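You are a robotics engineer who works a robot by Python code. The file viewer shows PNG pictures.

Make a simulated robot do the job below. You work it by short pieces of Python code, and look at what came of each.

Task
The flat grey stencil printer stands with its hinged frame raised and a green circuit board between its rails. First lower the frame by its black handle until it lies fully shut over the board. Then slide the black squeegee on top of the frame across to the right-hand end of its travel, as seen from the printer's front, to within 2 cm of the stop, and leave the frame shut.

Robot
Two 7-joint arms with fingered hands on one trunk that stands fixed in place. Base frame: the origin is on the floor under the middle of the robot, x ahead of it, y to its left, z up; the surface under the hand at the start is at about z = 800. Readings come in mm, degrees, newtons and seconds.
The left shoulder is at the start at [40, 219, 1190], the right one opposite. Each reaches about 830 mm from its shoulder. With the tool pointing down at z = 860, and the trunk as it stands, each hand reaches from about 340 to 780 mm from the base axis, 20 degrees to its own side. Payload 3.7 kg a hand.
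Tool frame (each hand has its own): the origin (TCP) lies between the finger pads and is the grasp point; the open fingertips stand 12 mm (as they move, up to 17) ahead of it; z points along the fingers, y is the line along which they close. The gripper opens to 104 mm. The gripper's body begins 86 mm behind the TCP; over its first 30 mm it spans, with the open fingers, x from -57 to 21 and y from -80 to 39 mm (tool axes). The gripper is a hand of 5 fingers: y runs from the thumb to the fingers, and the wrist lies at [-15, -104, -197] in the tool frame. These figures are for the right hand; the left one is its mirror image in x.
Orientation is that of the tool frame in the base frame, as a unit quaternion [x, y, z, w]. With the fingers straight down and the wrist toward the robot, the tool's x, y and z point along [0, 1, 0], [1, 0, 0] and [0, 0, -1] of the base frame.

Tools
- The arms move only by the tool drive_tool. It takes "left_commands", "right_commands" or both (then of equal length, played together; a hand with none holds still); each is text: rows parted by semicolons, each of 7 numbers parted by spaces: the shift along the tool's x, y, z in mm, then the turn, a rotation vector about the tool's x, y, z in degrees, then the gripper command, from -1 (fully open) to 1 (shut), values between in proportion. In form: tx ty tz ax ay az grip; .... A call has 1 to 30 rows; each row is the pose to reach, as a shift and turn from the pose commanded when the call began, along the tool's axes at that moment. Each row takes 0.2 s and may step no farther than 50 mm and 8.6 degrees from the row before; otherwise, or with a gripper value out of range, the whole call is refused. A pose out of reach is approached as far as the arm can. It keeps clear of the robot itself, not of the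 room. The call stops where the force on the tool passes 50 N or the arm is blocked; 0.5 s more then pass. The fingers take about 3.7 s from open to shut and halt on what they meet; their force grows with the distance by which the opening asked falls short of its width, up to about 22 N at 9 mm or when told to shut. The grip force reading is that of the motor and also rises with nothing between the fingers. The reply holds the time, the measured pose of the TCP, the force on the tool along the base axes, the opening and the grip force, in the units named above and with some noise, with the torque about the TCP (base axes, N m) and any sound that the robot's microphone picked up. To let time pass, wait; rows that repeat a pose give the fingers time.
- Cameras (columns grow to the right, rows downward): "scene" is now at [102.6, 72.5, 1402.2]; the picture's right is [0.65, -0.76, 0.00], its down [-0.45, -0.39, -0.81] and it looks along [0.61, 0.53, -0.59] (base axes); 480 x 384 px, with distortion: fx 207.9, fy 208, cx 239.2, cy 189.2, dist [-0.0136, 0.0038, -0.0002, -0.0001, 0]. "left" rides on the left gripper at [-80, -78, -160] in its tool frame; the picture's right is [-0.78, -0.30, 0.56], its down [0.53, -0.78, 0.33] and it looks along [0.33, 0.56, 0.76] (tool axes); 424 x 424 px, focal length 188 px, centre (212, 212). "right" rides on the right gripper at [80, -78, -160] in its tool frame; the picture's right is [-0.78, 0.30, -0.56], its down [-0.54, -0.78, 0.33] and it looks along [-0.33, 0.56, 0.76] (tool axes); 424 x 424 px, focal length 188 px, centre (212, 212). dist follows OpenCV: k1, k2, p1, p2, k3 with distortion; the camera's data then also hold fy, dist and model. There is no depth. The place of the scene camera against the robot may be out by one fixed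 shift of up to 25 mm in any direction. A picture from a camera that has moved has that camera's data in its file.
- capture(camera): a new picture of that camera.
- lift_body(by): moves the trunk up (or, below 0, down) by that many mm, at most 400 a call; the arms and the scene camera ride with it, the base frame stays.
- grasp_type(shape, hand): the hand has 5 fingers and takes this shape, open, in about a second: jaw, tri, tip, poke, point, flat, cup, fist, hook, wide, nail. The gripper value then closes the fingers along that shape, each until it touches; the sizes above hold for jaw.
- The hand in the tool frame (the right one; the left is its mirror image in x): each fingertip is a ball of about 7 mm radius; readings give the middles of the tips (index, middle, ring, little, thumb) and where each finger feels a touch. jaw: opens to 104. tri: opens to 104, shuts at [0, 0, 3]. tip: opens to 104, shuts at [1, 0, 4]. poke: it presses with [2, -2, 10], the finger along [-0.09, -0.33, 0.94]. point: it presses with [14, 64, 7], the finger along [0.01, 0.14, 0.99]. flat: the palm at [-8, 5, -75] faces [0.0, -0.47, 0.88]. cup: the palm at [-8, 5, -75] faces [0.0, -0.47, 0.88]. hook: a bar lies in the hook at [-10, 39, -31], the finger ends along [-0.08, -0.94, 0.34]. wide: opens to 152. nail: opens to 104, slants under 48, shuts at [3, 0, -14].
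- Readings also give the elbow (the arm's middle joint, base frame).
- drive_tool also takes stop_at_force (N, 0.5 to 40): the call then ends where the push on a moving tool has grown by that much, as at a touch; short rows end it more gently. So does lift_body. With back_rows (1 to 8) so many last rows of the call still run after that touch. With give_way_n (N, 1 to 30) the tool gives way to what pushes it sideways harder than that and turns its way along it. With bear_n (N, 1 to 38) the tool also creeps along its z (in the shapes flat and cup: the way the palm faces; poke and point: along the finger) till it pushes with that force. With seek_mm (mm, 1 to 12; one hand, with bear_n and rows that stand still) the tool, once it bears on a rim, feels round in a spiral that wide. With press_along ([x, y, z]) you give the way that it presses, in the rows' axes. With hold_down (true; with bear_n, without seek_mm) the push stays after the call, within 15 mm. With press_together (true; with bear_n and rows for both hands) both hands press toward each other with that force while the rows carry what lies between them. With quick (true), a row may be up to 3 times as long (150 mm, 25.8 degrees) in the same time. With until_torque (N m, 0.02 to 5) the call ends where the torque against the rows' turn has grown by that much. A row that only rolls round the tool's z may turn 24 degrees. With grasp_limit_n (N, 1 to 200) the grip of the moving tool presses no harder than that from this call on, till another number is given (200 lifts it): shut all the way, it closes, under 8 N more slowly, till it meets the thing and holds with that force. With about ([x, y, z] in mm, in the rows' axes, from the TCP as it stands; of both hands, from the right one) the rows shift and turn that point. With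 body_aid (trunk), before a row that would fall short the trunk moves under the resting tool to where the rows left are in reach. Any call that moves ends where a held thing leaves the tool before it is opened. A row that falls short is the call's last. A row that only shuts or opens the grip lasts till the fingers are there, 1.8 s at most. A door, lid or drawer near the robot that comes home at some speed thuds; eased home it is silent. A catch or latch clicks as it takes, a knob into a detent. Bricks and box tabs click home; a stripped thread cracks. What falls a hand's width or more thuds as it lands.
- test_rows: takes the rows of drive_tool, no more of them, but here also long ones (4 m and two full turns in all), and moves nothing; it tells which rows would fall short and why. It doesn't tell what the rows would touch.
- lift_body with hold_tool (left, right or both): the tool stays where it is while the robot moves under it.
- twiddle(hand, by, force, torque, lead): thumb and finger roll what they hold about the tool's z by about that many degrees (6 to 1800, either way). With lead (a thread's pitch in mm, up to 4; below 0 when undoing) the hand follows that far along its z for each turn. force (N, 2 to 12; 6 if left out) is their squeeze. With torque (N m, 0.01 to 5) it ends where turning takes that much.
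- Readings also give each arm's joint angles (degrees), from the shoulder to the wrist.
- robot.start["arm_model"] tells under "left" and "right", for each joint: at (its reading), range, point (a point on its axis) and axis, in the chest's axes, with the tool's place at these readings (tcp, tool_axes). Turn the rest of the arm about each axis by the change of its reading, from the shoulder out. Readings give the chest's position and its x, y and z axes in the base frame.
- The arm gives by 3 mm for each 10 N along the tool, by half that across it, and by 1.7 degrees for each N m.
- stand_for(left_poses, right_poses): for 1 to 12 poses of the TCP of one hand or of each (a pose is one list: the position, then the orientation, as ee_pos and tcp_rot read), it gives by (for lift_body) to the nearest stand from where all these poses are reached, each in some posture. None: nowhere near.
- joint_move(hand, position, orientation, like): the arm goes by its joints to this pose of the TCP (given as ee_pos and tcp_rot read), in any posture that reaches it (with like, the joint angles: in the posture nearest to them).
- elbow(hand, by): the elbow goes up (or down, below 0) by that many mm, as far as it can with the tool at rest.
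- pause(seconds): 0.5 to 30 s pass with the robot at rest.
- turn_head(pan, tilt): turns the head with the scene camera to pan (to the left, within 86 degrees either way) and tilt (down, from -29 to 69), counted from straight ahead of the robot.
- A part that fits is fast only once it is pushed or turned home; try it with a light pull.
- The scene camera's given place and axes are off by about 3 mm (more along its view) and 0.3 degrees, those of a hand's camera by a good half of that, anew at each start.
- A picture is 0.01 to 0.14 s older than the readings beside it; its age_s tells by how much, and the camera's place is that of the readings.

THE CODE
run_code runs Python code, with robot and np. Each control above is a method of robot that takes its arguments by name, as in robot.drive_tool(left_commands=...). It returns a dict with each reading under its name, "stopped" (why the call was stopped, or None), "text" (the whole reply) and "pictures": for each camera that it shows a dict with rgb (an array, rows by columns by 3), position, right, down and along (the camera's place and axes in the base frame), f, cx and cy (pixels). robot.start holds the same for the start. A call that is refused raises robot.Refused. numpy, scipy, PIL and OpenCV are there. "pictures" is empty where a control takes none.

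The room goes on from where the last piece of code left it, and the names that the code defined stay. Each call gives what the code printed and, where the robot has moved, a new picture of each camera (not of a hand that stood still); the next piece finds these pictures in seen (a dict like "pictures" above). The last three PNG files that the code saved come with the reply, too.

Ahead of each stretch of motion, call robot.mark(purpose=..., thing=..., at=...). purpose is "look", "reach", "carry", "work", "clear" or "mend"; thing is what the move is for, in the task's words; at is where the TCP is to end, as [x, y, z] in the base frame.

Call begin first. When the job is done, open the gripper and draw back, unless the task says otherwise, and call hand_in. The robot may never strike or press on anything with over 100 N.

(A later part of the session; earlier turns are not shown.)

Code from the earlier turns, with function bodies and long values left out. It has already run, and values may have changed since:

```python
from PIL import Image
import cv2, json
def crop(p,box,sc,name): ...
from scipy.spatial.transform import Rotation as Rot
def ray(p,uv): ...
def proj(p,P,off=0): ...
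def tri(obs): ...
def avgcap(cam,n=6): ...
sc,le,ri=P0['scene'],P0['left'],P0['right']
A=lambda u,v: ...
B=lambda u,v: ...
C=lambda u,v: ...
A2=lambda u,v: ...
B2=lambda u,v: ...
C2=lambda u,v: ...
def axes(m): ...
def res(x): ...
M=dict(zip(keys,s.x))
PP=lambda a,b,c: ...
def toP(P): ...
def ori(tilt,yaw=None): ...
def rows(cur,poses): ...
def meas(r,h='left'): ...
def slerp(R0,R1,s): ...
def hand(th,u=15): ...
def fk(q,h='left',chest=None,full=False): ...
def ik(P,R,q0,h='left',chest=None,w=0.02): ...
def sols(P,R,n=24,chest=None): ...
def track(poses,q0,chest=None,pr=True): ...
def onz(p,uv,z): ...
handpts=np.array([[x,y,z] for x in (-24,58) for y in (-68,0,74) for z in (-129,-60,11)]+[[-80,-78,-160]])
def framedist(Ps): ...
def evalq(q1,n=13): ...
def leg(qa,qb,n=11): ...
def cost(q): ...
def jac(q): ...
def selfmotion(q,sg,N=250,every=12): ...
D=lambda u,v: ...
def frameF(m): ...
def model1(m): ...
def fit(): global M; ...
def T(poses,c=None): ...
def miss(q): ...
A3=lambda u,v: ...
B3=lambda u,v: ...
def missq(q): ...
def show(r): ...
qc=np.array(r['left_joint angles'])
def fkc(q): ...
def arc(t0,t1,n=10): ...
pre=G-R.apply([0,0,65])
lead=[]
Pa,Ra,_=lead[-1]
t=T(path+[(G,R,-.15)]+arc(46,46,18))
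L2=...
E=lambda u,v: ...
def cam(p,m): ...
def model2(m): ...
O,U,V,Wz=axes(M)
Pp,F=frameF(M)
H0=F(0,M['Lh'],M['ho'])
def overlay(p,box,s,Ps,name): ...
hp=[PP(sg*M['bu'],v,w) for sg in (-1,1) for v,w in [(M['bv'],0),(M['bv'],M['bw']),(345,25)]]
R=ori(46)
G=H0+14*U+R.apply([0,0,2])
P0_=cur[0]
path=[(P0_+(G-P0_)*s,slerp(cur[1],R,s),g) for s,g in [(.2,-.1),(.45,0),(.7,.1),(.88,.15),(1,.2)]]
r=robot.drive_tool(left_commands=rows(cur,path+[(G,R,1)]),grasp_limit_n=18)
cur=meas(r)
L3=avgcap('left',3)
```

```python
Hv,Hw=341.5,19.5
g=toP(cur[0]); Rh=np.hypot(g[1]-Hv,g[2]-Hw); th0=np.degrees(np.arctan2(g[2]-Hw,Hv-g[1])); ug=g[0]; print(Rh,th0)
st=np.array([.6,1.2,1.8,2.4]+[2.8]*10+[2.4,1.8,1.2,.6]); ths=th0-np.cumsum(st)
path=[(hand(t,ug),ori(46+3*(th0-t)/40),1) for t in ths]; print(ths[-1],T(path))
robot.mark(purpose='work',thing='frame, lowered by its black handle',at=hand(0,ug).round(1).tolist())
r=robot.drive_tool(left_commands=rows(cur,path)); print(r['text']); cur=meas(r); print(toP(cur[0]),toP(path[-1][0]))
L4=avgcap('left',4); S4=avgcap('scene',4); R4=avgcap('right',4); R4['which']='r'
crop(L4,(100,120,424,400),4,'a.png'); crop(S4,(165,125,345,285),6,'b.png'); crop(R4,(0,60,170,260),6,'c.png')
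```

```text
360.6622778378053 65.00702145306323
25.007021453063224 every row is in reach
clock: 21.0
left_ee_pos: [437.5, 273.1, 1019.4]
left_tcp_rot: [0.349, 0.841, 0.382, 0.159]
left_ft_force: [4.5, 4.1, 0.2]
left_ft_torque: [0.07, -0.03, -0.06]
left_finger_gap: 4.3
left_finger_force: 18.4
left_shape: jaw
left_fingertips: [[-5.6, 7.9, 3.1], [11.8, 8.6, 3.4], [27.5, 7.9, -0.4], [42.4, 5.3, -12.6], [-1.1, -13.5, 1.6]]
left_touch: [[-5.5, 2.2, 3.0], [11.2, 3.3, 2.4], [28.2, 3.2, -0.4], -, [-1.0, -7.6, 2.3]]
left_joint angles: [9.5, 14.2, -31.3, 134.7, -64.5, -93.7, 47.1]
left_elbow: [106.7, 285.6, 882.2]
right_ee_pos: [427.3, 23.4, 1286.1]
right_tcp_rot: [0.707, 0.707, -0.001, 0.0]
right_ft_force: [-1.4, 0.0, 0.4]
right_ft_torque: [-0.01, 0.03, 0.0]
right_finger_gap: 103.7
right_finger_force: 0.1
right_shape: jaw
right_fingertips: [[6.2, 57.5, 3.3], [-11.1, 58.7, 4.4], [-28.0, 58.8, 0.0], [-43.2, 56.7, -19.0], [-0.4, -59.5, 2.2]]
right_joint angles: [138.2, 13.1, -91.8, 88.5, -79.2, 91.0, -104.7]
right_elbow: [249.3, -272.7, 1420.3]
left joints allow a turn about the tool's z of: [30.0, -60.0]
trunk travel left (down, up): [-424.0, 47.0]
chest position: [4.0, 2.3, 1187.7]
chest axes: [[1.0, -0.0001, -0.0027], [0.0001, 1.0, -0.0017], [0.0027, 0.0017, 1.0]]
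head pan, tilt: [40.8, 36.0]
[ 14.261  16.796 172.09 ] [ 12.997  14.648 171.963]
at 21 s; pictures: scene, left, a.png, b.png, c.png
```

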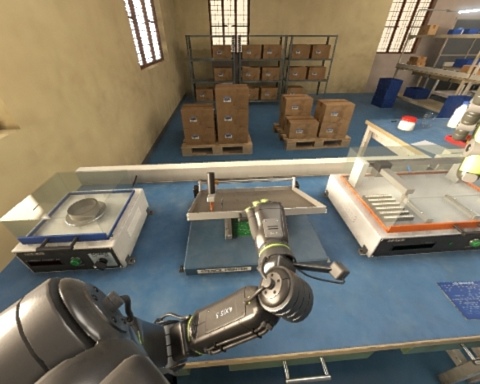

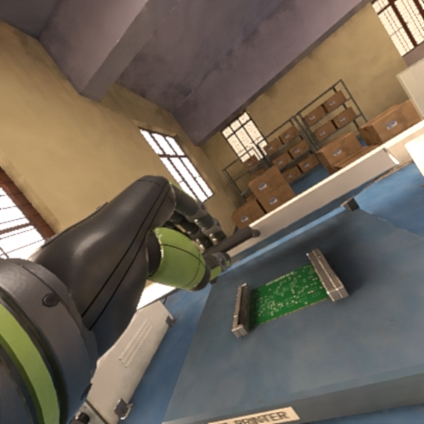

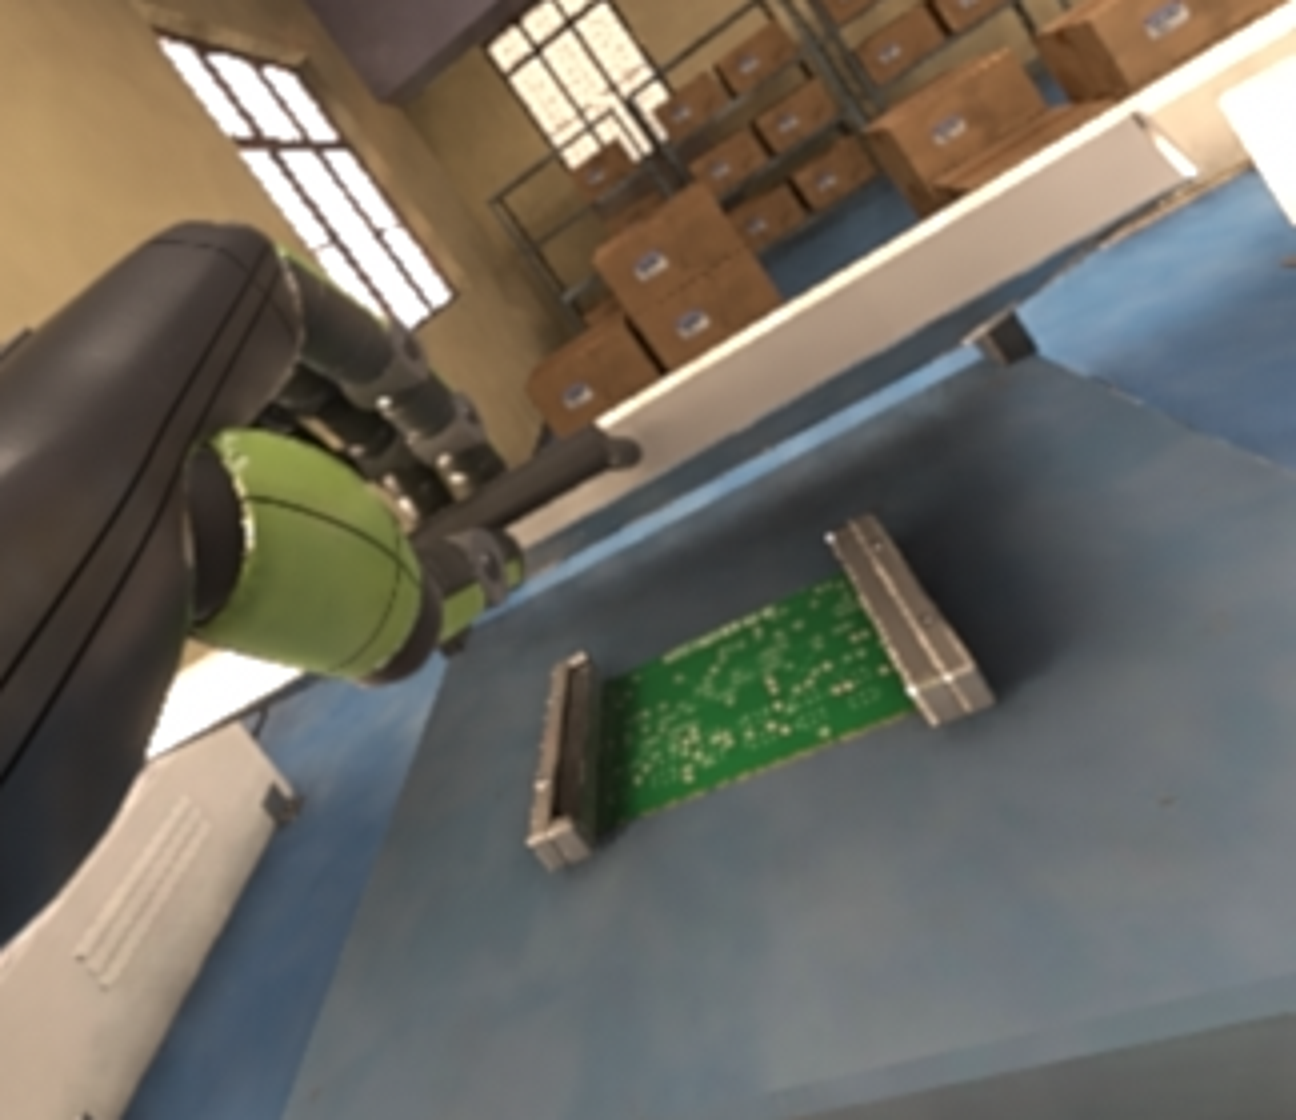

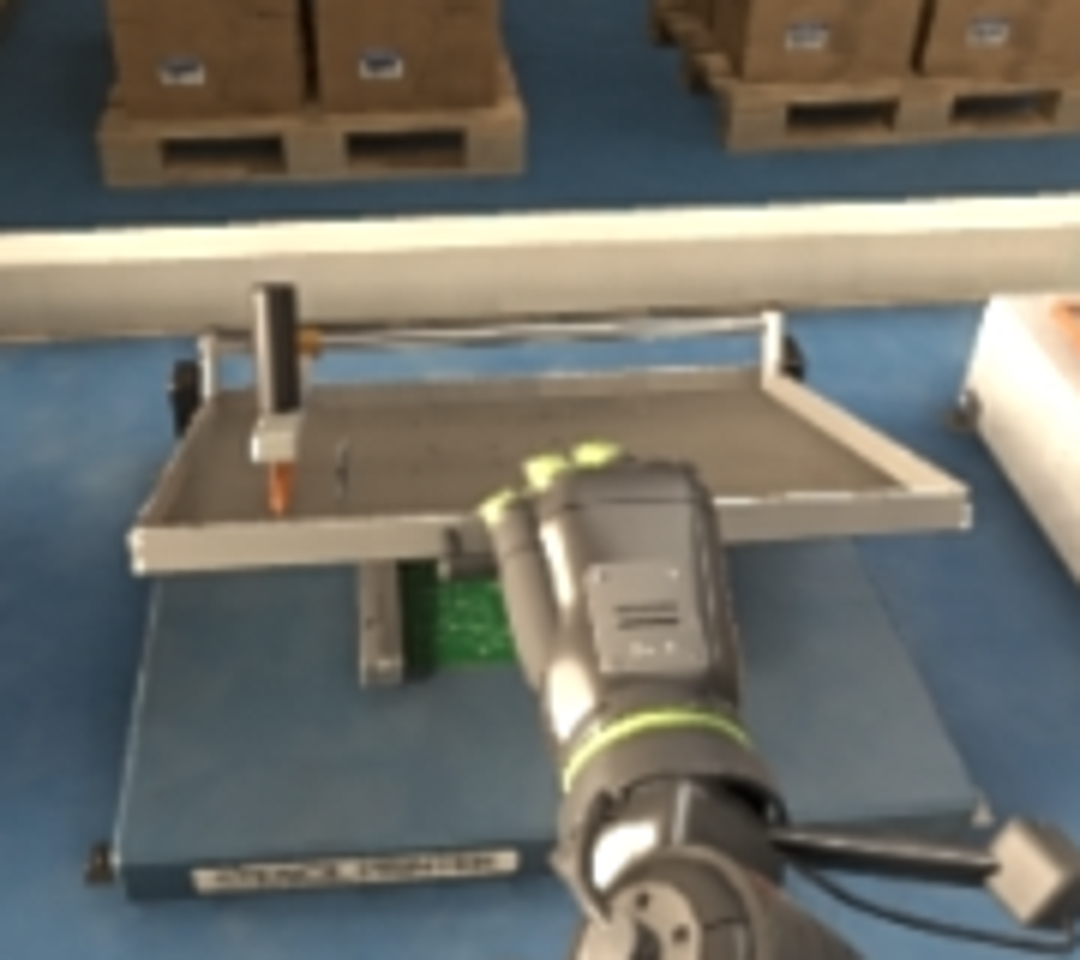

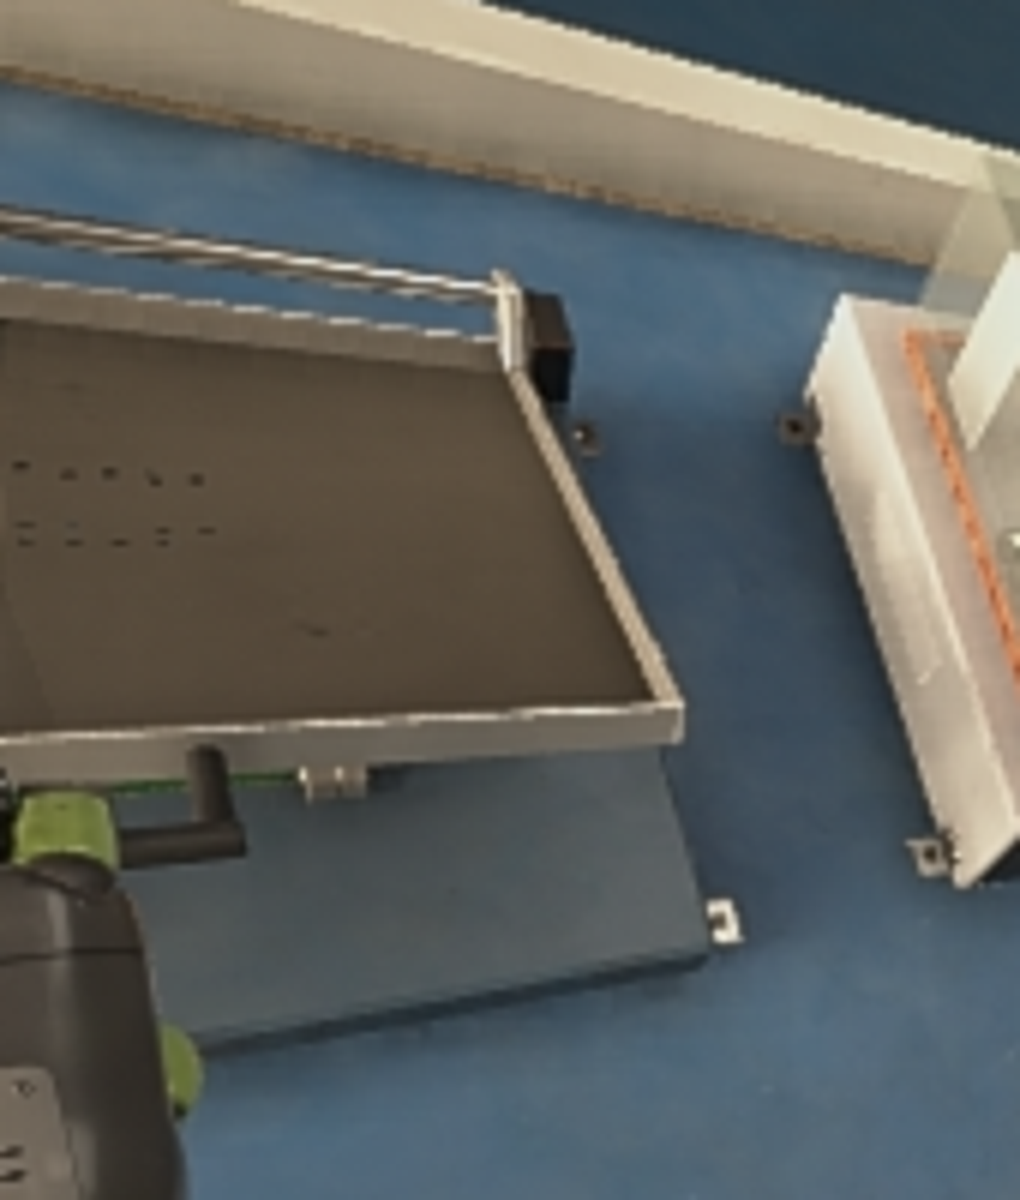

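```python
Hv,Hw=348,27
g=toP(path[-1][0]); Rh0=np.hypot(g[1]-Hv,g[2]-Hw); th1=np.degrees(np.arctan2(g[2]-Hw,Hv-g[1])); cmd=(path[-1][0],path[-1][1]); print(Rh0,th1)
def hand2(th,rr,u=ug): t=np.radians(th); return PP(u,Hv-rr*np.cos(t),Hw+rr*np.sin(t))
st=np.array([.7,1.4,2.1,2.6,2.6,2.6,2.6,2.3,1.7,1.2,.8]); ss=np.cumsum(st)/st.sum()
path=[(hand2(th1+(3-th1)*s,Rh0+(357.5-Rh0)*min(1,s*3)),ori(49-3*s),1) for s in ss]; t=T(path+[(hand2(-2,357.5),ori(46),1)],cmd); print(t)
assert t.startswith('every')
robot.mark(purpose='work',thing='frame, lowered by its black handle',at=hand2(0,357.5).round(1).tolist())
r=robot.drive_tool(left_commands=rows(cmd,path)); show(r); print(r.get('left_touch')); cmd=path[-1][:2]
if r['stopped'] is None and np.linalg.norm(r['left_ft_force'])<12:
    path=[(hand2(t,357.5),ori(46),1) for t in [2.35,1.7,1.15,.7,.3,-.05,-.4,-.75,-1.1,-1.45,-1.8,-2.15,-2.5]]
    r=robot.drive_tool(left_commands=rows(cmd,path),stop_at_force=7); print(r['text']); print(r['stopped'],toP(r['left_ee_pos']))
cur=meas(r)
L5=avgcap('left',4); S5=avgcap('scene',4); R5=avgcap('right',4); R5['which']='r'
crop(L5,(100,120,424,400),4,'a.png'); crop(S5,(165,140,345,300),6,'b.png'); crop(R5,(0,60,170,260),6,'c.png')
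```

```text
363.5078009931643 23.502427544423277
every row is in reach
{'stopped': None, 'clock': 24.0, 'left_ee_pos': [418.9, 253.7, 893.6], 'left_tcp_rot': [0.358, 0.849, 0.36, 0.147], 'left_ft_force': [-2.0, -2.3, -0.3], 'left_ft_torque': [0.13, 0.11, -0.02], 'left_finger_gap': 4.6, 'left_finger_force': 18.1, 'left_joint angles': [-3.2, 16.1, -35.6, 121.8, -70.1, -88.4, 69.9], 'left_elbow': [41.8, 296.3, 881.7]} [ 14.8 -10.1  46.3]
[[-5.8, 3.3, -1.2], [10.7, 1.5, 0.1], [27.5, 3.3, -2.1], [43.7, 2.6, -6.9], [0.3, -6.8, -2.0]]
clock: 27.4
left_ee_pos: [417.7, 254.0, 863.8]
left_tcp_rot: [0.359, 0.847, 0.364, 0.145]
left_ft_force: [0.0, -1.1, 0.9]
left_ft_torque: [0.24, 0.26, -0.13]
left_finger_gap: 4.3
left_finger_force: 18.2
left_shape: jaw
left_fingertips: [[-5.4, 6.1, 3.4], [10.6, 6.0, 2.8], [27.7, 7.2, -0.3], [42.9, 5.3, -12.1], [-1.3, -8.9, 2.0]]
left_touch: [[-5.7, 4.1, -3.2], [11.0, 3.1, -2.3], [27.7, 2.6, -2.1], [43.9, 2.9, -9.0], [-1.4, -5.8, -4.5]]
left_joint angles: [-4.3, 17.0, -36.5, 117.0, -71.2, -87.2, 75.7]
left_elbow: [33.1, 301.1, 877.7]
right_ee_pos: [427.1, 22.2, 1285.5]
right_tcp_rot: [0.707, 0.707, 0.0, 0.0]
right_ft_force: [-1.0, -0.2, 0.8]
right_ft_torque: [-0.01, 0.0, 0.02]
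right_finger_gap: 103.7
right_finger_force: 0.0
right_shape: jaw
right_fingertips: [[6.2, 57.5, 3.3], [-11.1, 58.7, 4.4], [-28.0, 58.8, 0.0], [-43.2, 56.7, -19.0], [-0.4, -59.5, 2.2]]
right_joint angles: [138.1, 13.0, -91.9, 88.1, -79.3, 90.9, -104.9]
right_elbow: [250.3, -270.3, 1418.9]
left joints allow a turn about the tool's z of: [320.0, -60.0]
trunk travel left (down, up): [-424.0, 47.0]
chest position: [0.2, 1.5, 1185.7]
chest axes: [[1.0, -0.0001, -0.001], [0.0001, 1.0, -0.0001], [0.001, 0.0001, 1.0]]
head pan, tilt: [40.8, 36.0]
stopped in row 13 (left hand): the force on the tool changed by as much as was asked; the commanded pose now lies on the row's line, as far along as the tool got
stopped in row 13 (left hand): the force on the tool changed by as much as was asked; the commanded pose now lies on the row's line, as far along as the tool got [ 13.776 -10.711  16.49 ]
at 27 s; pictures: scene, left, a.png, b.png, c.png
```

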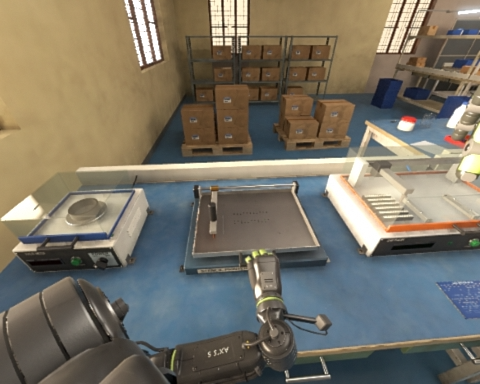

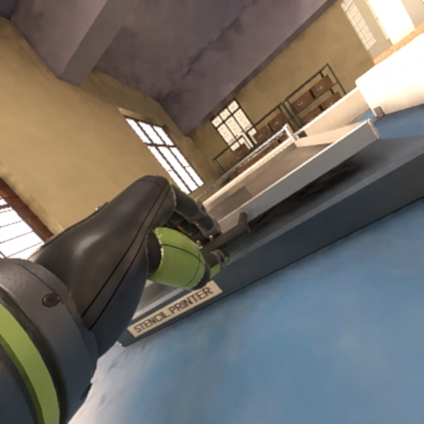

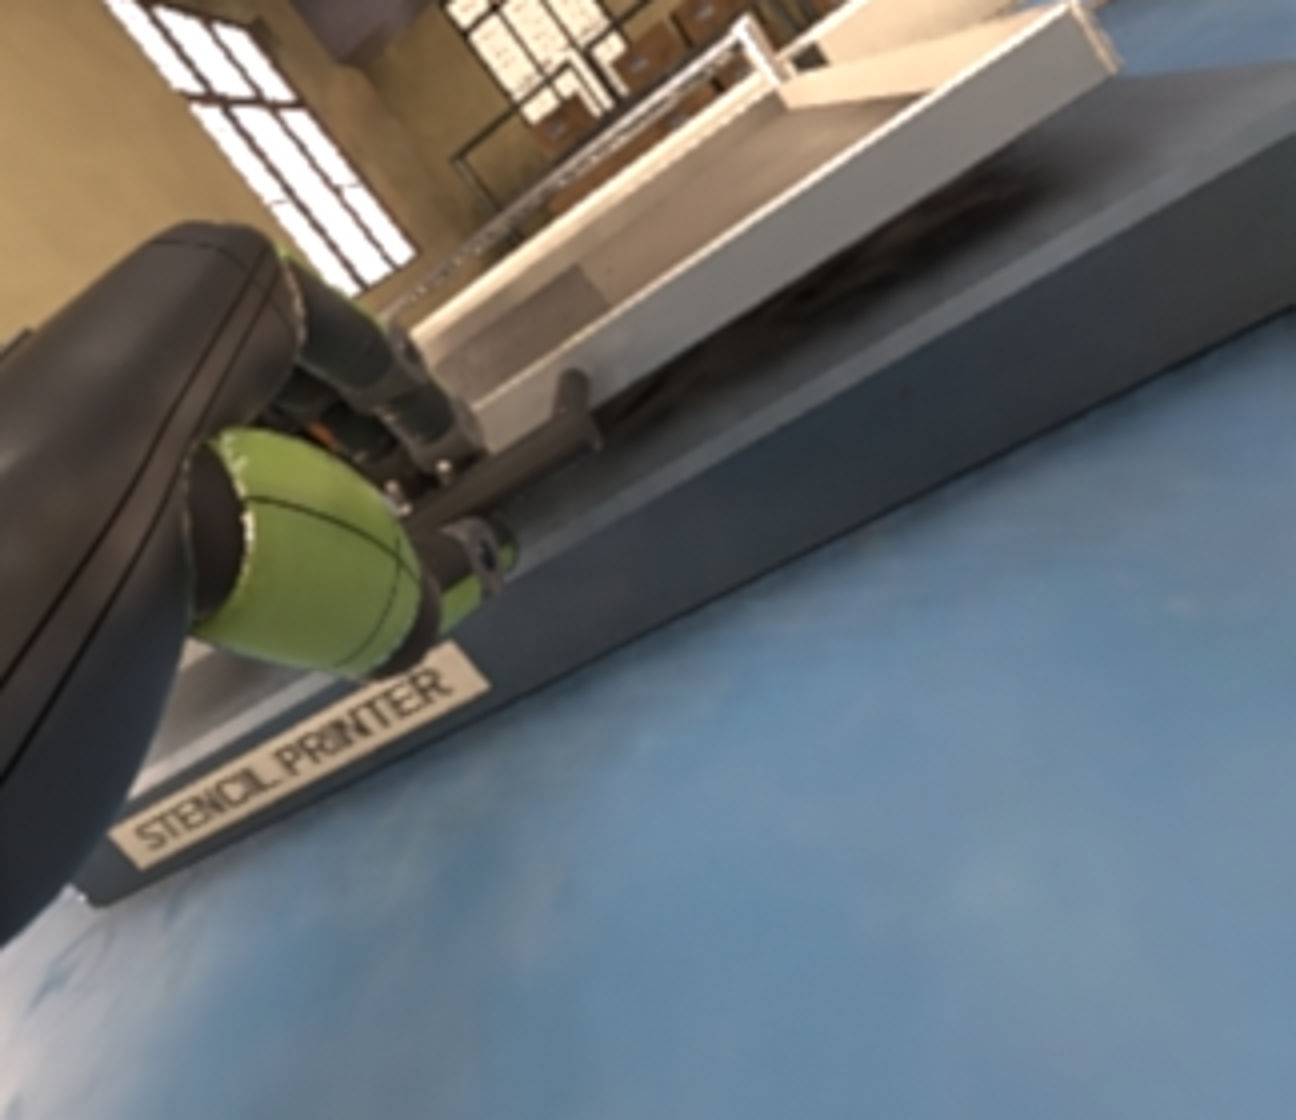

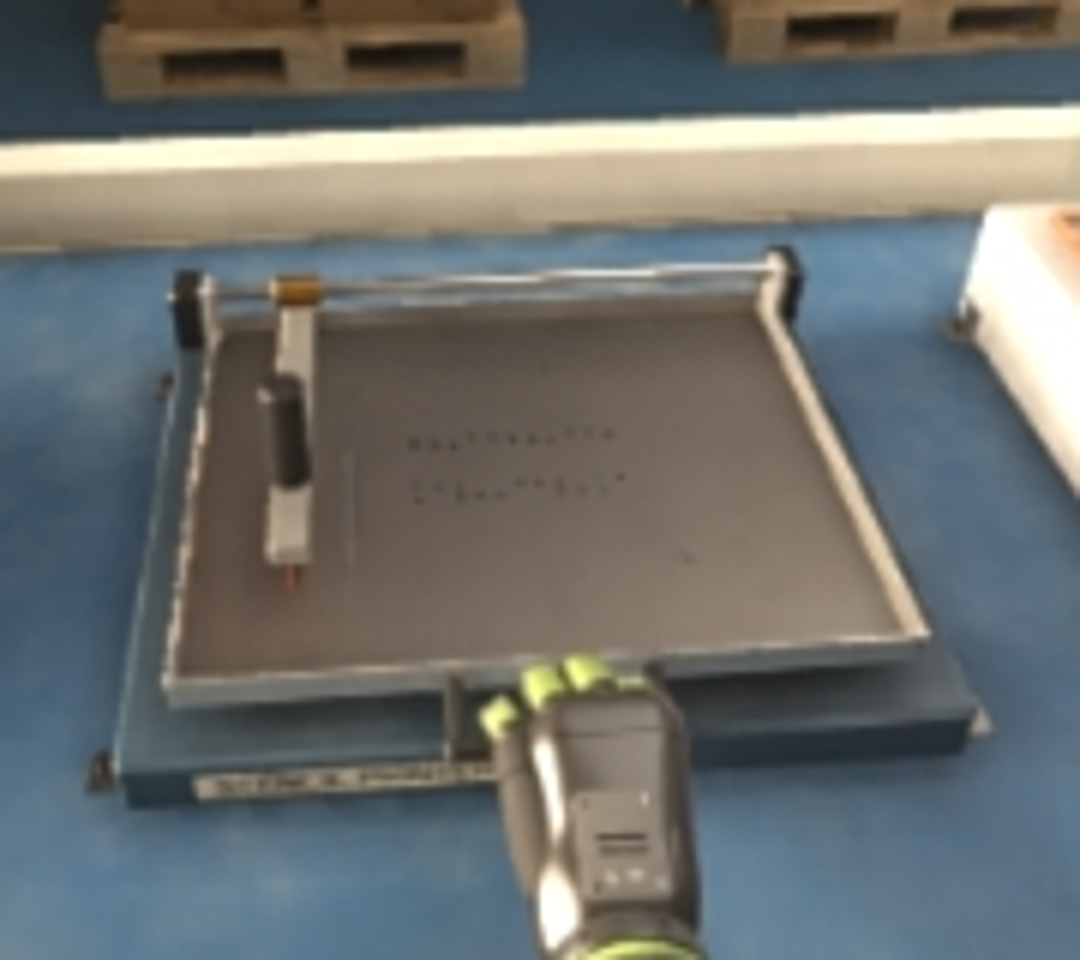

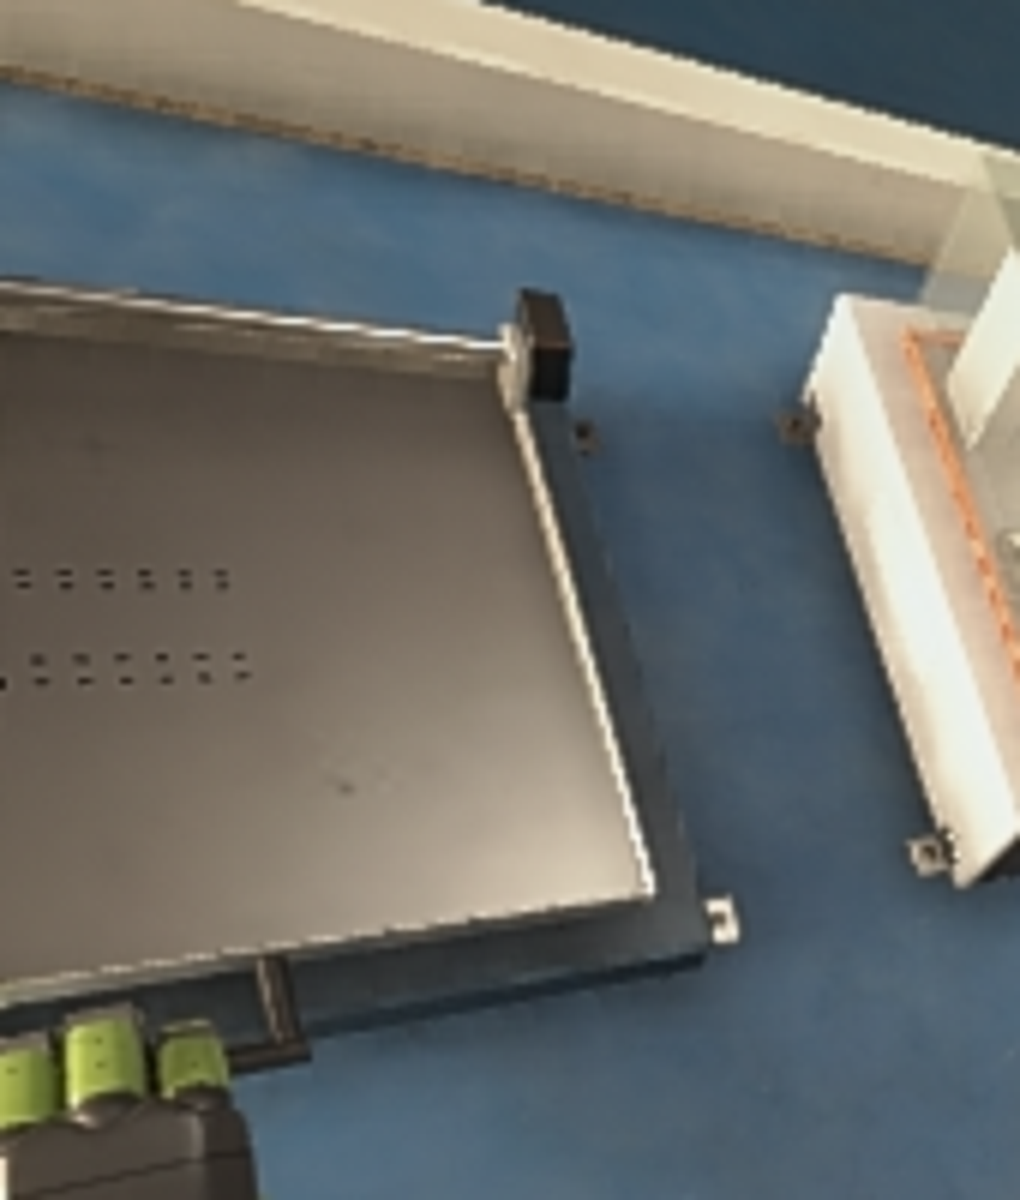

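```python
mk=lambda p,x0,y0,s:(lambda u,v:(p,np.array([x0+u/s-.5,y0+v/s-.5])))
l4,s4,r4=mk(L4,100,120,4),mk(S4,165,125,6),mk(R4,0,60,6); l5,s5,r5=mk(L5,100,120,4),mk(S5,165,140,6),mk(R5,0,60,6)
M.update(hv=346,hw=25,t4=24,t5=0,qu=-135,qr=-150,qt=125,qb=50,dr=-70,du=90); keys=[k for k in M if k not in('ru0','bu0')]
def FF(m,th):
    Pp,F=frameF(m); O_,u,v,w=axes(m); h=Pp(0,m['hv'],m['hw']); Rr=Rot.from_rotvec(u*np.radians(m['th']-th))
    return lambda a,b,c:h+Rr.apply(F(a,b,c)-h)
def model3(m):
    Pp,F=frameF(m); F4,F5=FF(m,m['t4']),FF(m,m['t5']); Wf,t=m['Wf'],m['t']
    return model2(m)+[(Pp(m['ru'],m['rv0'],m['rw']),[l4(977,668)]),(Pp(m['ru'],m['rv0'],0),[l4(996,703)]),(Pp(-m['ru'],m['rv0'],m['rw']),[l4(527,843)]),(Pp(m['ru'],m['rv1'],m['rw']),[l4(872,513)]),(Pp(m['bu'],m['bv'],0),[l4(1039,352)]),
    (F4(Wf,0,t),[l4(1143,110),s4(967,490),r4(683,705)]),(F4(Wf,0,0),[l4(1197,173),s4(970,527),r4(683,742)]),(F4(-Wf,0,t),[s4(131,533)]),(F4(-Wf,0,0),[s4(133,574)]),
    (F4(m['hl'],m['Lh'],m['ho']),[l4(603,445),r4(244,838)]),(F4(m['pl'],0,m['ho']),[l4(627,453),r4(205,757)]),
    (F5(Wf,0,t),[l5(1078,-3),s5(929,634),r5(655,895)]),(F5(Wf,0,0),[l5(1124,68)]),(F5(-Wf,0,t),[s5(163,683)]),(F5(-Wf,0,0),[s5(168,711)]),
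    (F5(m['hl'],m['Lh'],m['ho']),[l5(590,428),r5(310,1048)]),(F5(m['pl'],0,m['ho']),[l5(574,381)]),
    (F(m['du'],m['dr'],0),[E(925,504),D(1036,483),C2(288,427)]),(F4(m['du'],m['dr'],0),[r4(318,630)]),(F5(m['du'],m['dr'],0),[r5(346,788),s5(689,558)]),
    (F(m['qu'],m['qr'],m['qt']),[D(277,565)]),(F4(m['qu'],m['qr'],m['qt']),[s4(274,288)]),(F5(m['qu'],m['qr'],m['qt']),[s5(281,387)]),
    (F4(m['qu'],m['qr'],m['qb']),[s4(281,410)]),(F5(m['qu'],m['qr'],m['qb']),[s5(292,474)])]
model=model3; s=fit(); print(np.round(s.fun*.5,1)[-95:-18]); O,U,V,Wz=axes(M); F5=FF(M,M['t5'])
for n in ('qt','qb'): P=F5(M['qu'],M['qr'],M[n]); print(n,P,toP(P))
print('underside front/mid/rear',[toP(F5(0,k,0)).round(1) for k in (0,-150,-300)],'tcp',toP(cur[0]))
crop(S5,(190,175,240,250),14,'a.png')
```

```text
ox=416.3±1.1, oy=271.7±1.3, oz=846.6±1.6, yaw=45.0±0.1, W=210.5±1.1, Wf=188.8±0.4, Tv=196.7±1.2, Tw=310.9±1.3, th=64.7±0.2, L=302.6±2.5, t=18.5±0.4, Lh=40.7±0.7, ho=8.6±0.5, hl=55.6±0.4, pl=50.1±0.4, ru=93.6±0.4, rv0=101.5±1.2, rv1=220.4±1.2, rw=14.9±1.0, bu=217.4±0.9, bv=327.1±1.8, bw=42.1±1.9, sx=4.2±2.0, sy=3.4±2.1, sz=-13.2±2.2, rs0=-0.3±0.2, rs1=-0.1±0.1, rs2=-0.1±0.1, rl0=-0.0±0.1, rl1=-0.0±0.1, rl2=-0.1±0.1, rr0=-0.0±0.1, rr1=0.2±0.1, rr2=-0.1±0.1, pl0=0.8±1.0, pl1=-1.1±1.1, pl2=3.6±0.9, pr0=1.2±1.4, pr1=-0.2±1.2, pr2=0.6±1.1, m10=940.2±9.2, m11=276.0±2.6, m12=908.4±7.6, m20=921.5±11.4, m21=269.2±2.8, m22=811.5±11.1, m30=693.5±8.2, m31=55.0±2.7, m32=827.1±13.3, dot0=639.9±1.4, dot1=371.5±1.3, dot2=1092.2±1.8, hv=339.8±3.6, hw=28.8±2.6, t4=23.8±0.5, t5=-0.9±0.8, qu=-128.9±0.8, qr=-107.7±1.6, qt=110.6±1.2, qb=45.5±2.2, dr=-72.3±1.2, du=86.9±0.6
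[ 0.3  0.3  0.3 -0.6 -0.4 -0.  -0.7  0.1 -0.2  0.4 -0.2  0.9  0.3  0.7
 -0.4  0.3  0.9  0.7  0.3  0.3  0.2  0.8  0.4  0.1 -0.2 -0.8  0.1  0.1
 -0.1 -0.3 -0.1  0.7 -0.7 -0.2 -0.2 -0.2 -0.  -0.4 -0.1  0.5 -0.2  0.3
 -0.4  1.2  0.4 -0.1  0.2  0.1  0.1 -0.5]
[ 0.2 -0.   0.1 -0.3  0.1  0.8 -0.1  0.1  0.9 -0.4  0.4 -0.2 -0.4 -0.1
 -1.   0.5  0.   0.3 -0.3  2.1 -0.9 -0.4  0.3 -0.1 -0.3 -0.1 -0.2  0.2
 -0.4  1.5  0.1  0.1  0.   0.6  0.5  0.  -0.9 -0.2  0.  -0.3  0.7 -0.3
 -0.4 -1.1  0.2  0.3  0.3  0.3 -0.6 -0.4 -0.  -0.7  0.1 -0.2  0.4 -0.2
  0.9  0.3  0.7 -0.4  0.3  0.9  0.7  0.3  0.3  0.2  0.8  0.4  0.1 -0.2
 -0.8  0.1  0.1 -0.1 -0.3 -0.1  0.7]
qt [416.806 454.604 973.723] [-128.902  129.797  127.146]
qb [417.562 455.361 908.629] [-128.902  130.866   62.052]
underside front/mid/rear [array([ 0. , 23.9, 14.8]), array([  0. , 173.9,  17.3]), array([  0. , 323.8,  19.7])] tcp [ 13.487 -11.512  17.222]
at 27 s; pictures: a.png
```

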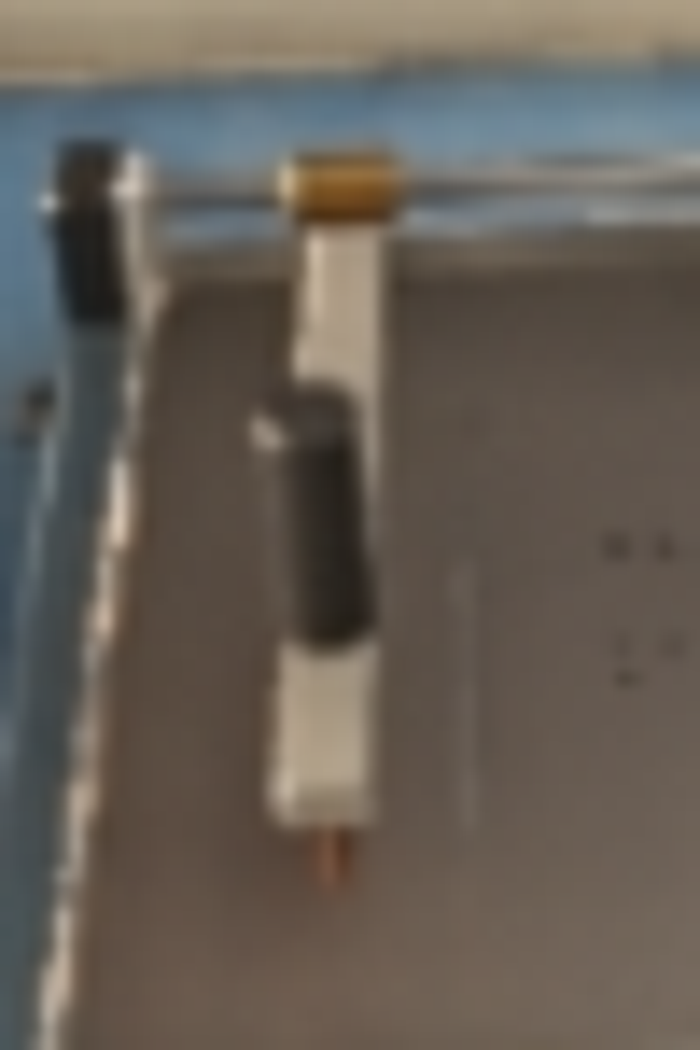

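```python
from scipy.interpolate import CubicSpline
Rq=ori(20,20); Gq=PP(-129,130.5,105)-Rq.apply([2,0,0]); preq=Gq-Rq.apply([0,0,52])
c0=cur[0]; back=c0-cur[1].apply([0,0,28])
Wp=np.array([c0,back,PP(2,-36,85),PP(-50,15,148),PP(-112,85,172),preq]); tt=np.r_[0,np.cumsum(np.linalg.norm(np.diff(Wp,axis=0),axis=1))]
sp=CubicSpline(tt/tt[-1],Wp,bc_type='natural'); sm=lambda x:(lambda y:y*y*(3-2*y))(np.clip(x,0,1))
N=17; path=[(sp(sm(k/N)),slerp(cur[1],Rq,sm((sm(k/N)-.1)/.9)),.38-.53*sm((k/N-.3)/.5)) for k in range(1,N+1)]
for P,Rt,g in path: print(toP(P).round(0),round(g,2),'thumb',toP(P+Rt.apply([0,-(26*(1-g)+7),2])).round(0))
t=T([(c0,cur[1],.38)]+path+[(Gq,Rq,0)]+[(Gq+U*k,Rq,1) for k in (70,140,210,260,300)]); print(t)
assert t.startswith('every')
robot.mark(purpose='clear',thing='black handle of the frame',at=c0.round(1).tolist())
r=robot.drive_tool(left_commands='0 0 0 0 0 0 0.38'); show(r); cur=meas(r)
R6=avgcap('right',3)
ga=lambda p:cv2.cvtColor(p['rgb'][170:215,85:113],cv2.COLOR_RGB2GRAY).astype(np.float32)
sh=cv2.phaseCorrelate(ga(R5),ga(R6)); print('frame corner shift px',sh,r.get('left_touch'))
if np.hypot(*sh[0])<1 and r['left_finger_gap']>25:
    robot.mark(purpose='reach',thing='black squeegee',at=Gq.round(1).tolist())
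    r=robot.drive_tool(left_commands=rows(cur,path)); show(r); cur=meas(r)
    L7=avgcap('left',4); S7=avgcap('scene',4); R7=avgcap('right',4); R7['which']='r'
    fr=[F5(a*M['Wf'],0,c) for a in (-1,1) for c in (0,M['t'])]+[F5(M['hl'],M['Lh'],M['ho']),F5(-M['hl'],M['Lh'],M['ho'])]
    post=[F5(M['qu'],M['qr'],M[n]) for n in ('qt','qb')]
    overlay(L7,(130,160,424,424),4,post+fr,'a.png'); overlay(R7,(0,60,170,260),5,fr,'b.png')
```

```text
[ 14. -14.  19.] 0.38 thumb [ 13. -29.   1.]
[ 14. -21.  25.] 0.38 thumb [ 13. -36.   7.]
[ 14. -30.  35.] 0.38 thumb [ 13. -45.  17.]
[ 12. -37.  51.] 0.38 thumb [ 11. -52.  33.]
[  6. -38.  72.] 0.38 thumb [  6. -53.  55.]
[ -2. -33.  95.] 0.36 thumb [ -4. -49.  77.]
[-15. -22. 115.] 0.31 thumb [-17. -39.  97.]
[-30.  -7. 131.] 0.24 thumb [-34. -26. 113.]
[-47.  12. 146.] 0.15 thumb [-53. -11. 128.]
[-65.  31. 159.] 0.05 thumb [-72.   6. 142.]
[-82.  50. 169.] -0.03 thumb [-92.  22. 152.]
[-97.  67. 174.] -0.1 thumb [-109.   38.  158.]
[-110.   83.  173.] -0.14 thumb [-124.   52.  157.]
[-121.   96.  167.] -0.15 thumb [-135.   65.  152.]
[-128.  105.  160.] -0.15 thumb [-143.   74.  146.]
[-133.  111.  156.] -0.15 thumb [-147.   81.  141.]
[-135.  114.  154.] -0.15 thumb [-149.   83.  139.]
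left hand would fall short: row 9, 10, 11, 12, 13, 14, 15, 16, 17, 18, 19 (row 9: joint 4 at its end (1 is at the shoulder); short by 15.0 mm and 3.0 degrees; another posture of the arm reaches the last pose; with body_aid the robot looks for a place from which the rows are in reach)
Traceback (most recent call last):
  File "code31", line 10, in <module>
    assert t.startswith('every')
           ~~~~~~~~~~~~^^^^^^^^^
AssertionError
at 27 s; pictures: scene
```

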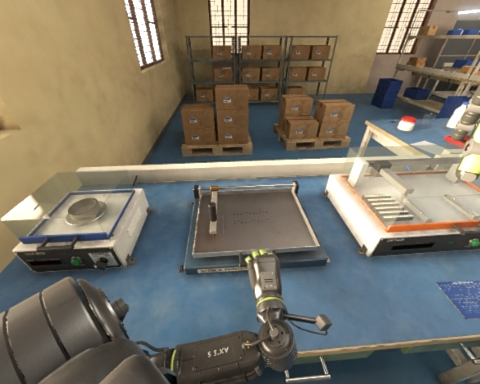

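```python
qc=np.array(r['left_joint angles'])
def mkpath(tilt,yaw):
    Rq=ori(tilt,yaw); Gq=PP(-129,130.5,105)-Rq.apply([2,0,0]); preq=Gq-Rq.apply([0,0,46])
    Wp=np.array([c0,back,PP(12,-28,80),PP(-12,35,135),PP(-85,100,166),preq]); tt=np.r_[0,np.cumsum(np.linalg.norm(np.diff(Wp,axis=0),axis=1))]
    sp=CubicSpline(tt/tt[-1],Wp,bc_type='natural')
    return Rq,Gq,[(sp(sm(k/N)),slerp(cur[1],Rq,sm((sm(k/N)-.05)/.8)),.38-.53*sm((k/N-.3)/.5)) for k in range(1,N+1)]
for tilt,yaw in [(20,20),(15,20),(15,0),(15,45),(10,20)]:
    Rq,Gq,path=mkpath(tilt,yaw); full=path+[(Gq,Rq,0)]+[(Gq+U*k,Rq,1) for k in (70,140,210,260,300)]
    print(tilt,yaw,T(full)); q=qc; out=[]
    for P,Rt,g in full: q,e=ik(P,Rt,q); out.append(q)
    out=np.array(out); print('  j4',out[:,3].round(0),'\n  j6',out[:,5].round(0), toP(fk(out[N],full=True)[2][3]).round(0),toP(fk(out[-1],full=True)[2][3]).round(0))
```

```text
20 20 every row is in reach
  j4 [117. 118. 120. 124. 129. 134. 138. 141. 142. 141. 138. 137. 135. 135.
 134. 134. 133. 128. 126. 120. 111. 103.  96.] 
  j6 [-87. -88. -89. -90. -90. -91. -92. -93. -93. -93. -93. -92. -89. -87.
 -85. -84. -83. -74. -79. -81. -81. -79. -78.] [-367. -191.   81.] [-124. -137.   95.]
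15 20 every row is in reach
  j4 [117. 118. 120. 124. 129. 134. 139. 141. 141. 139. 136. 134. 133. 132.
 131. 131. 130. 126. 124. 118. 109. 101.  93.] 
  j6 [ -87.  -88.  -89.  -90.  -91.  -92.  -93.  -95.  -97.  -99. -100.  -99.
  -98.  -96.  -94.  -93.  -93.  -84.  -86.  -87.  -86.  -84.  -82.] [-340. -176.   75.] [-113. -129.  105.]
15 0 every row is in reach
  j4 [117. 118. 120. 124. 130. 136. 141. 142. 142. 138. 133. 129. 126. 125.
 124. 123. 122. 119. 118. 114. 107. 101.  94.] 
  j6 [-87. -88. -89. -90. -90. -90. -89. -88. -85. -82. -81. -80. -80. -79.
 -78. -78. -78. -72. -74. -77. -77. -76. -75.] [-403. -164.  117.] [-160.  -95.  114.]
15 45 every row is in reach
  j4 [117. 118. 120. 123. 128. 132. 134. 136. 136. 135. 134. 133. 133. 133.
 132. 132. 132. 128. 122. 113. 102.  92.  83.] 
  j6 [ -87.  -88.  -89.  -91.  -92.  -94.  -97. -101. -105. -109. -112. -112.
 -111. -109. -107. -106. -106.  -95.  -96.  -96.  -94.  -92.  -90.] [-259. -182.   52.] [ -57. -156.  121.]
10 20 every row is in reach
  j4 [117. 118. 120. 124. 129. 135. 139. 141. 140. 137. 134. 131. 130. 129.
 128. 127. 127. 124. 121. 115. 106.  98.  90.] 
  j6 [ -87.  -88.  -89.  -90.  -91.  -92.  -95.  -98. -101. -104. -106. -107.
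 -106. -104. -102. -101. -101.  -92.  -93.  -93.  -91.  -89.  -86.] [-315. -160.   74.] [-101. -122.  116.]
at 27 s; pictures: scene
```

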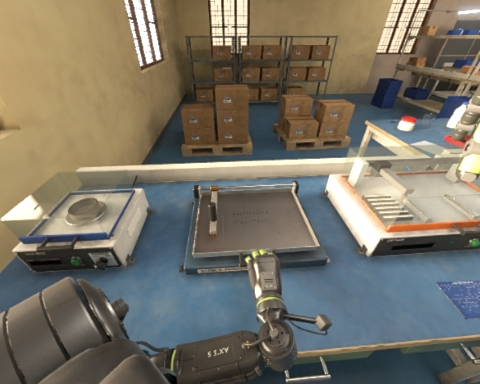

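```python
Rq,Gq,path=mkpath(17,22)
def tips(P,Rt,g): h=26*(1-g)+7; return P+Rt.apply([[-6,h,4],[11,h,4],[28,h,0],[43,h,-13],[0,-h,2]])
def clr(P):
    a=toP(P); box=lambda lo,hi:np.linalg.norm(np.maximum(0,np.maximum(np.array(lo)-a,a-np.array(hi))))
    return min(box([-139,120,0],[-119,140,128]),box([-142,70,0],[-117,320,63]),box([-190,24,0],[190,325,35]),np.hypot(a[1]+15,a[2]-21)-6)-7
cl=[round(min(clr(p) for p in tips(*x))) for x in path]; print(cl)
t=T(path+[(Gq,Rq,0)]+[(Gq+U*k,Rq,1) for k in (70,140,210,260,300)]); print(t)
assert t.startswith('every') and min(cl)>5
robot.mark(purpose='clear',thing='black handle of the frame',at=c0.round(1).tolist())
r=robot.drive_tool(left_commands='0 0 0 0 0 0 0.38'); show(r); cur=meas(r)
R6=avgcap('right',3)
ga=lambda p:cv2.cvtColor(p['rgb'][170:215,85:113],cv2.COLOR_RGB2GRAY).astype(np.float32)
sh=cv2.phaseCorrelate(ga(R5),ga(R6)); print('frame corner shift px',sh,r.get('left_touch'))
if np.hypot(*sh[0])<1 and r['left_finger_gap']>25:
    robot.mark(purpose='reach',thing='black squeegee',at=Gq.round(1).tolist())
    r=robot.drive_tool(left_commands=rows(cur,path)); show(r); cur=meas(r)
    L7=avgcap('left',4); S7=avgcap('scene',4); R7=avgcap('right',4); R7['which']='r'
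    fr=[F5(a*M['Wf'],0,c) for a in (-1,1) for c in (0,M['t'])]+[F5(M['hl'],M['Lh'],M['ho']),F5(-M['hl'],M['Lh'],M['ho'])]
    post=[F5(M['qu'],M['qr'],M[n]) for n in ('qt','qb')]
    overlay(L7,(130,160,424,424),4,post+fr,'a.png'); overlay(R7,(0,60,170,260),5,fr,'b.png')
```

```text
[10, 8, 15, 24, 34, 48, 63, 73, 81, 67, 61, 51, 43, 35, 28, 25, 23]
every row is in reach
{'stopped': None, 'clock': 29.2, 'left_ee_pos': [417.8, 253.7, 863.7], 'left_tcp_rot': [0.352, 0.851, 0.36, 0.15], 'left_ft_force': [1.4, -0.8, -0.3], 'left_ft_torque': [0.02, -0.02, -0.01], 'left_finger_gap': 30.9, 'left_finger_force': 0.1, 'left_joint angles': [-4.4, 16.7, -36.3, 116.7, -71.3, -87.3, 76.8], 'left_elbow': [32.4, 299.6, 883.2]} [ 13.8 -11.7  17.1]
frame corner shift px ((0.013304617011757003, 0.4060942225344526), 0.9667031849755181) None
{'stopped': None, 'clock': 33.0, 'left_ee_pos': [406.4, 449.0, 996.5], 'left_tcp_rot': [0.553, 0.819, 0.125, 0.085], 'left_ft_force': [0.1, 0.4, 0.2], 'left_ft_torque': [-0.01, 0.01, 0.0], 'left_finger_gap': 59.7, 'left_finger_force': 0.1, 'left_joint angles': [2.0, 33.0, 31.9, 132.8, 26.9, -91.9, 15.2], 'left_elbow': [67.4, 397.9, 929.0]} [-132.3  118.5  149.9]
at 33 s; pictures: scene, left, a.png, b.png
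```

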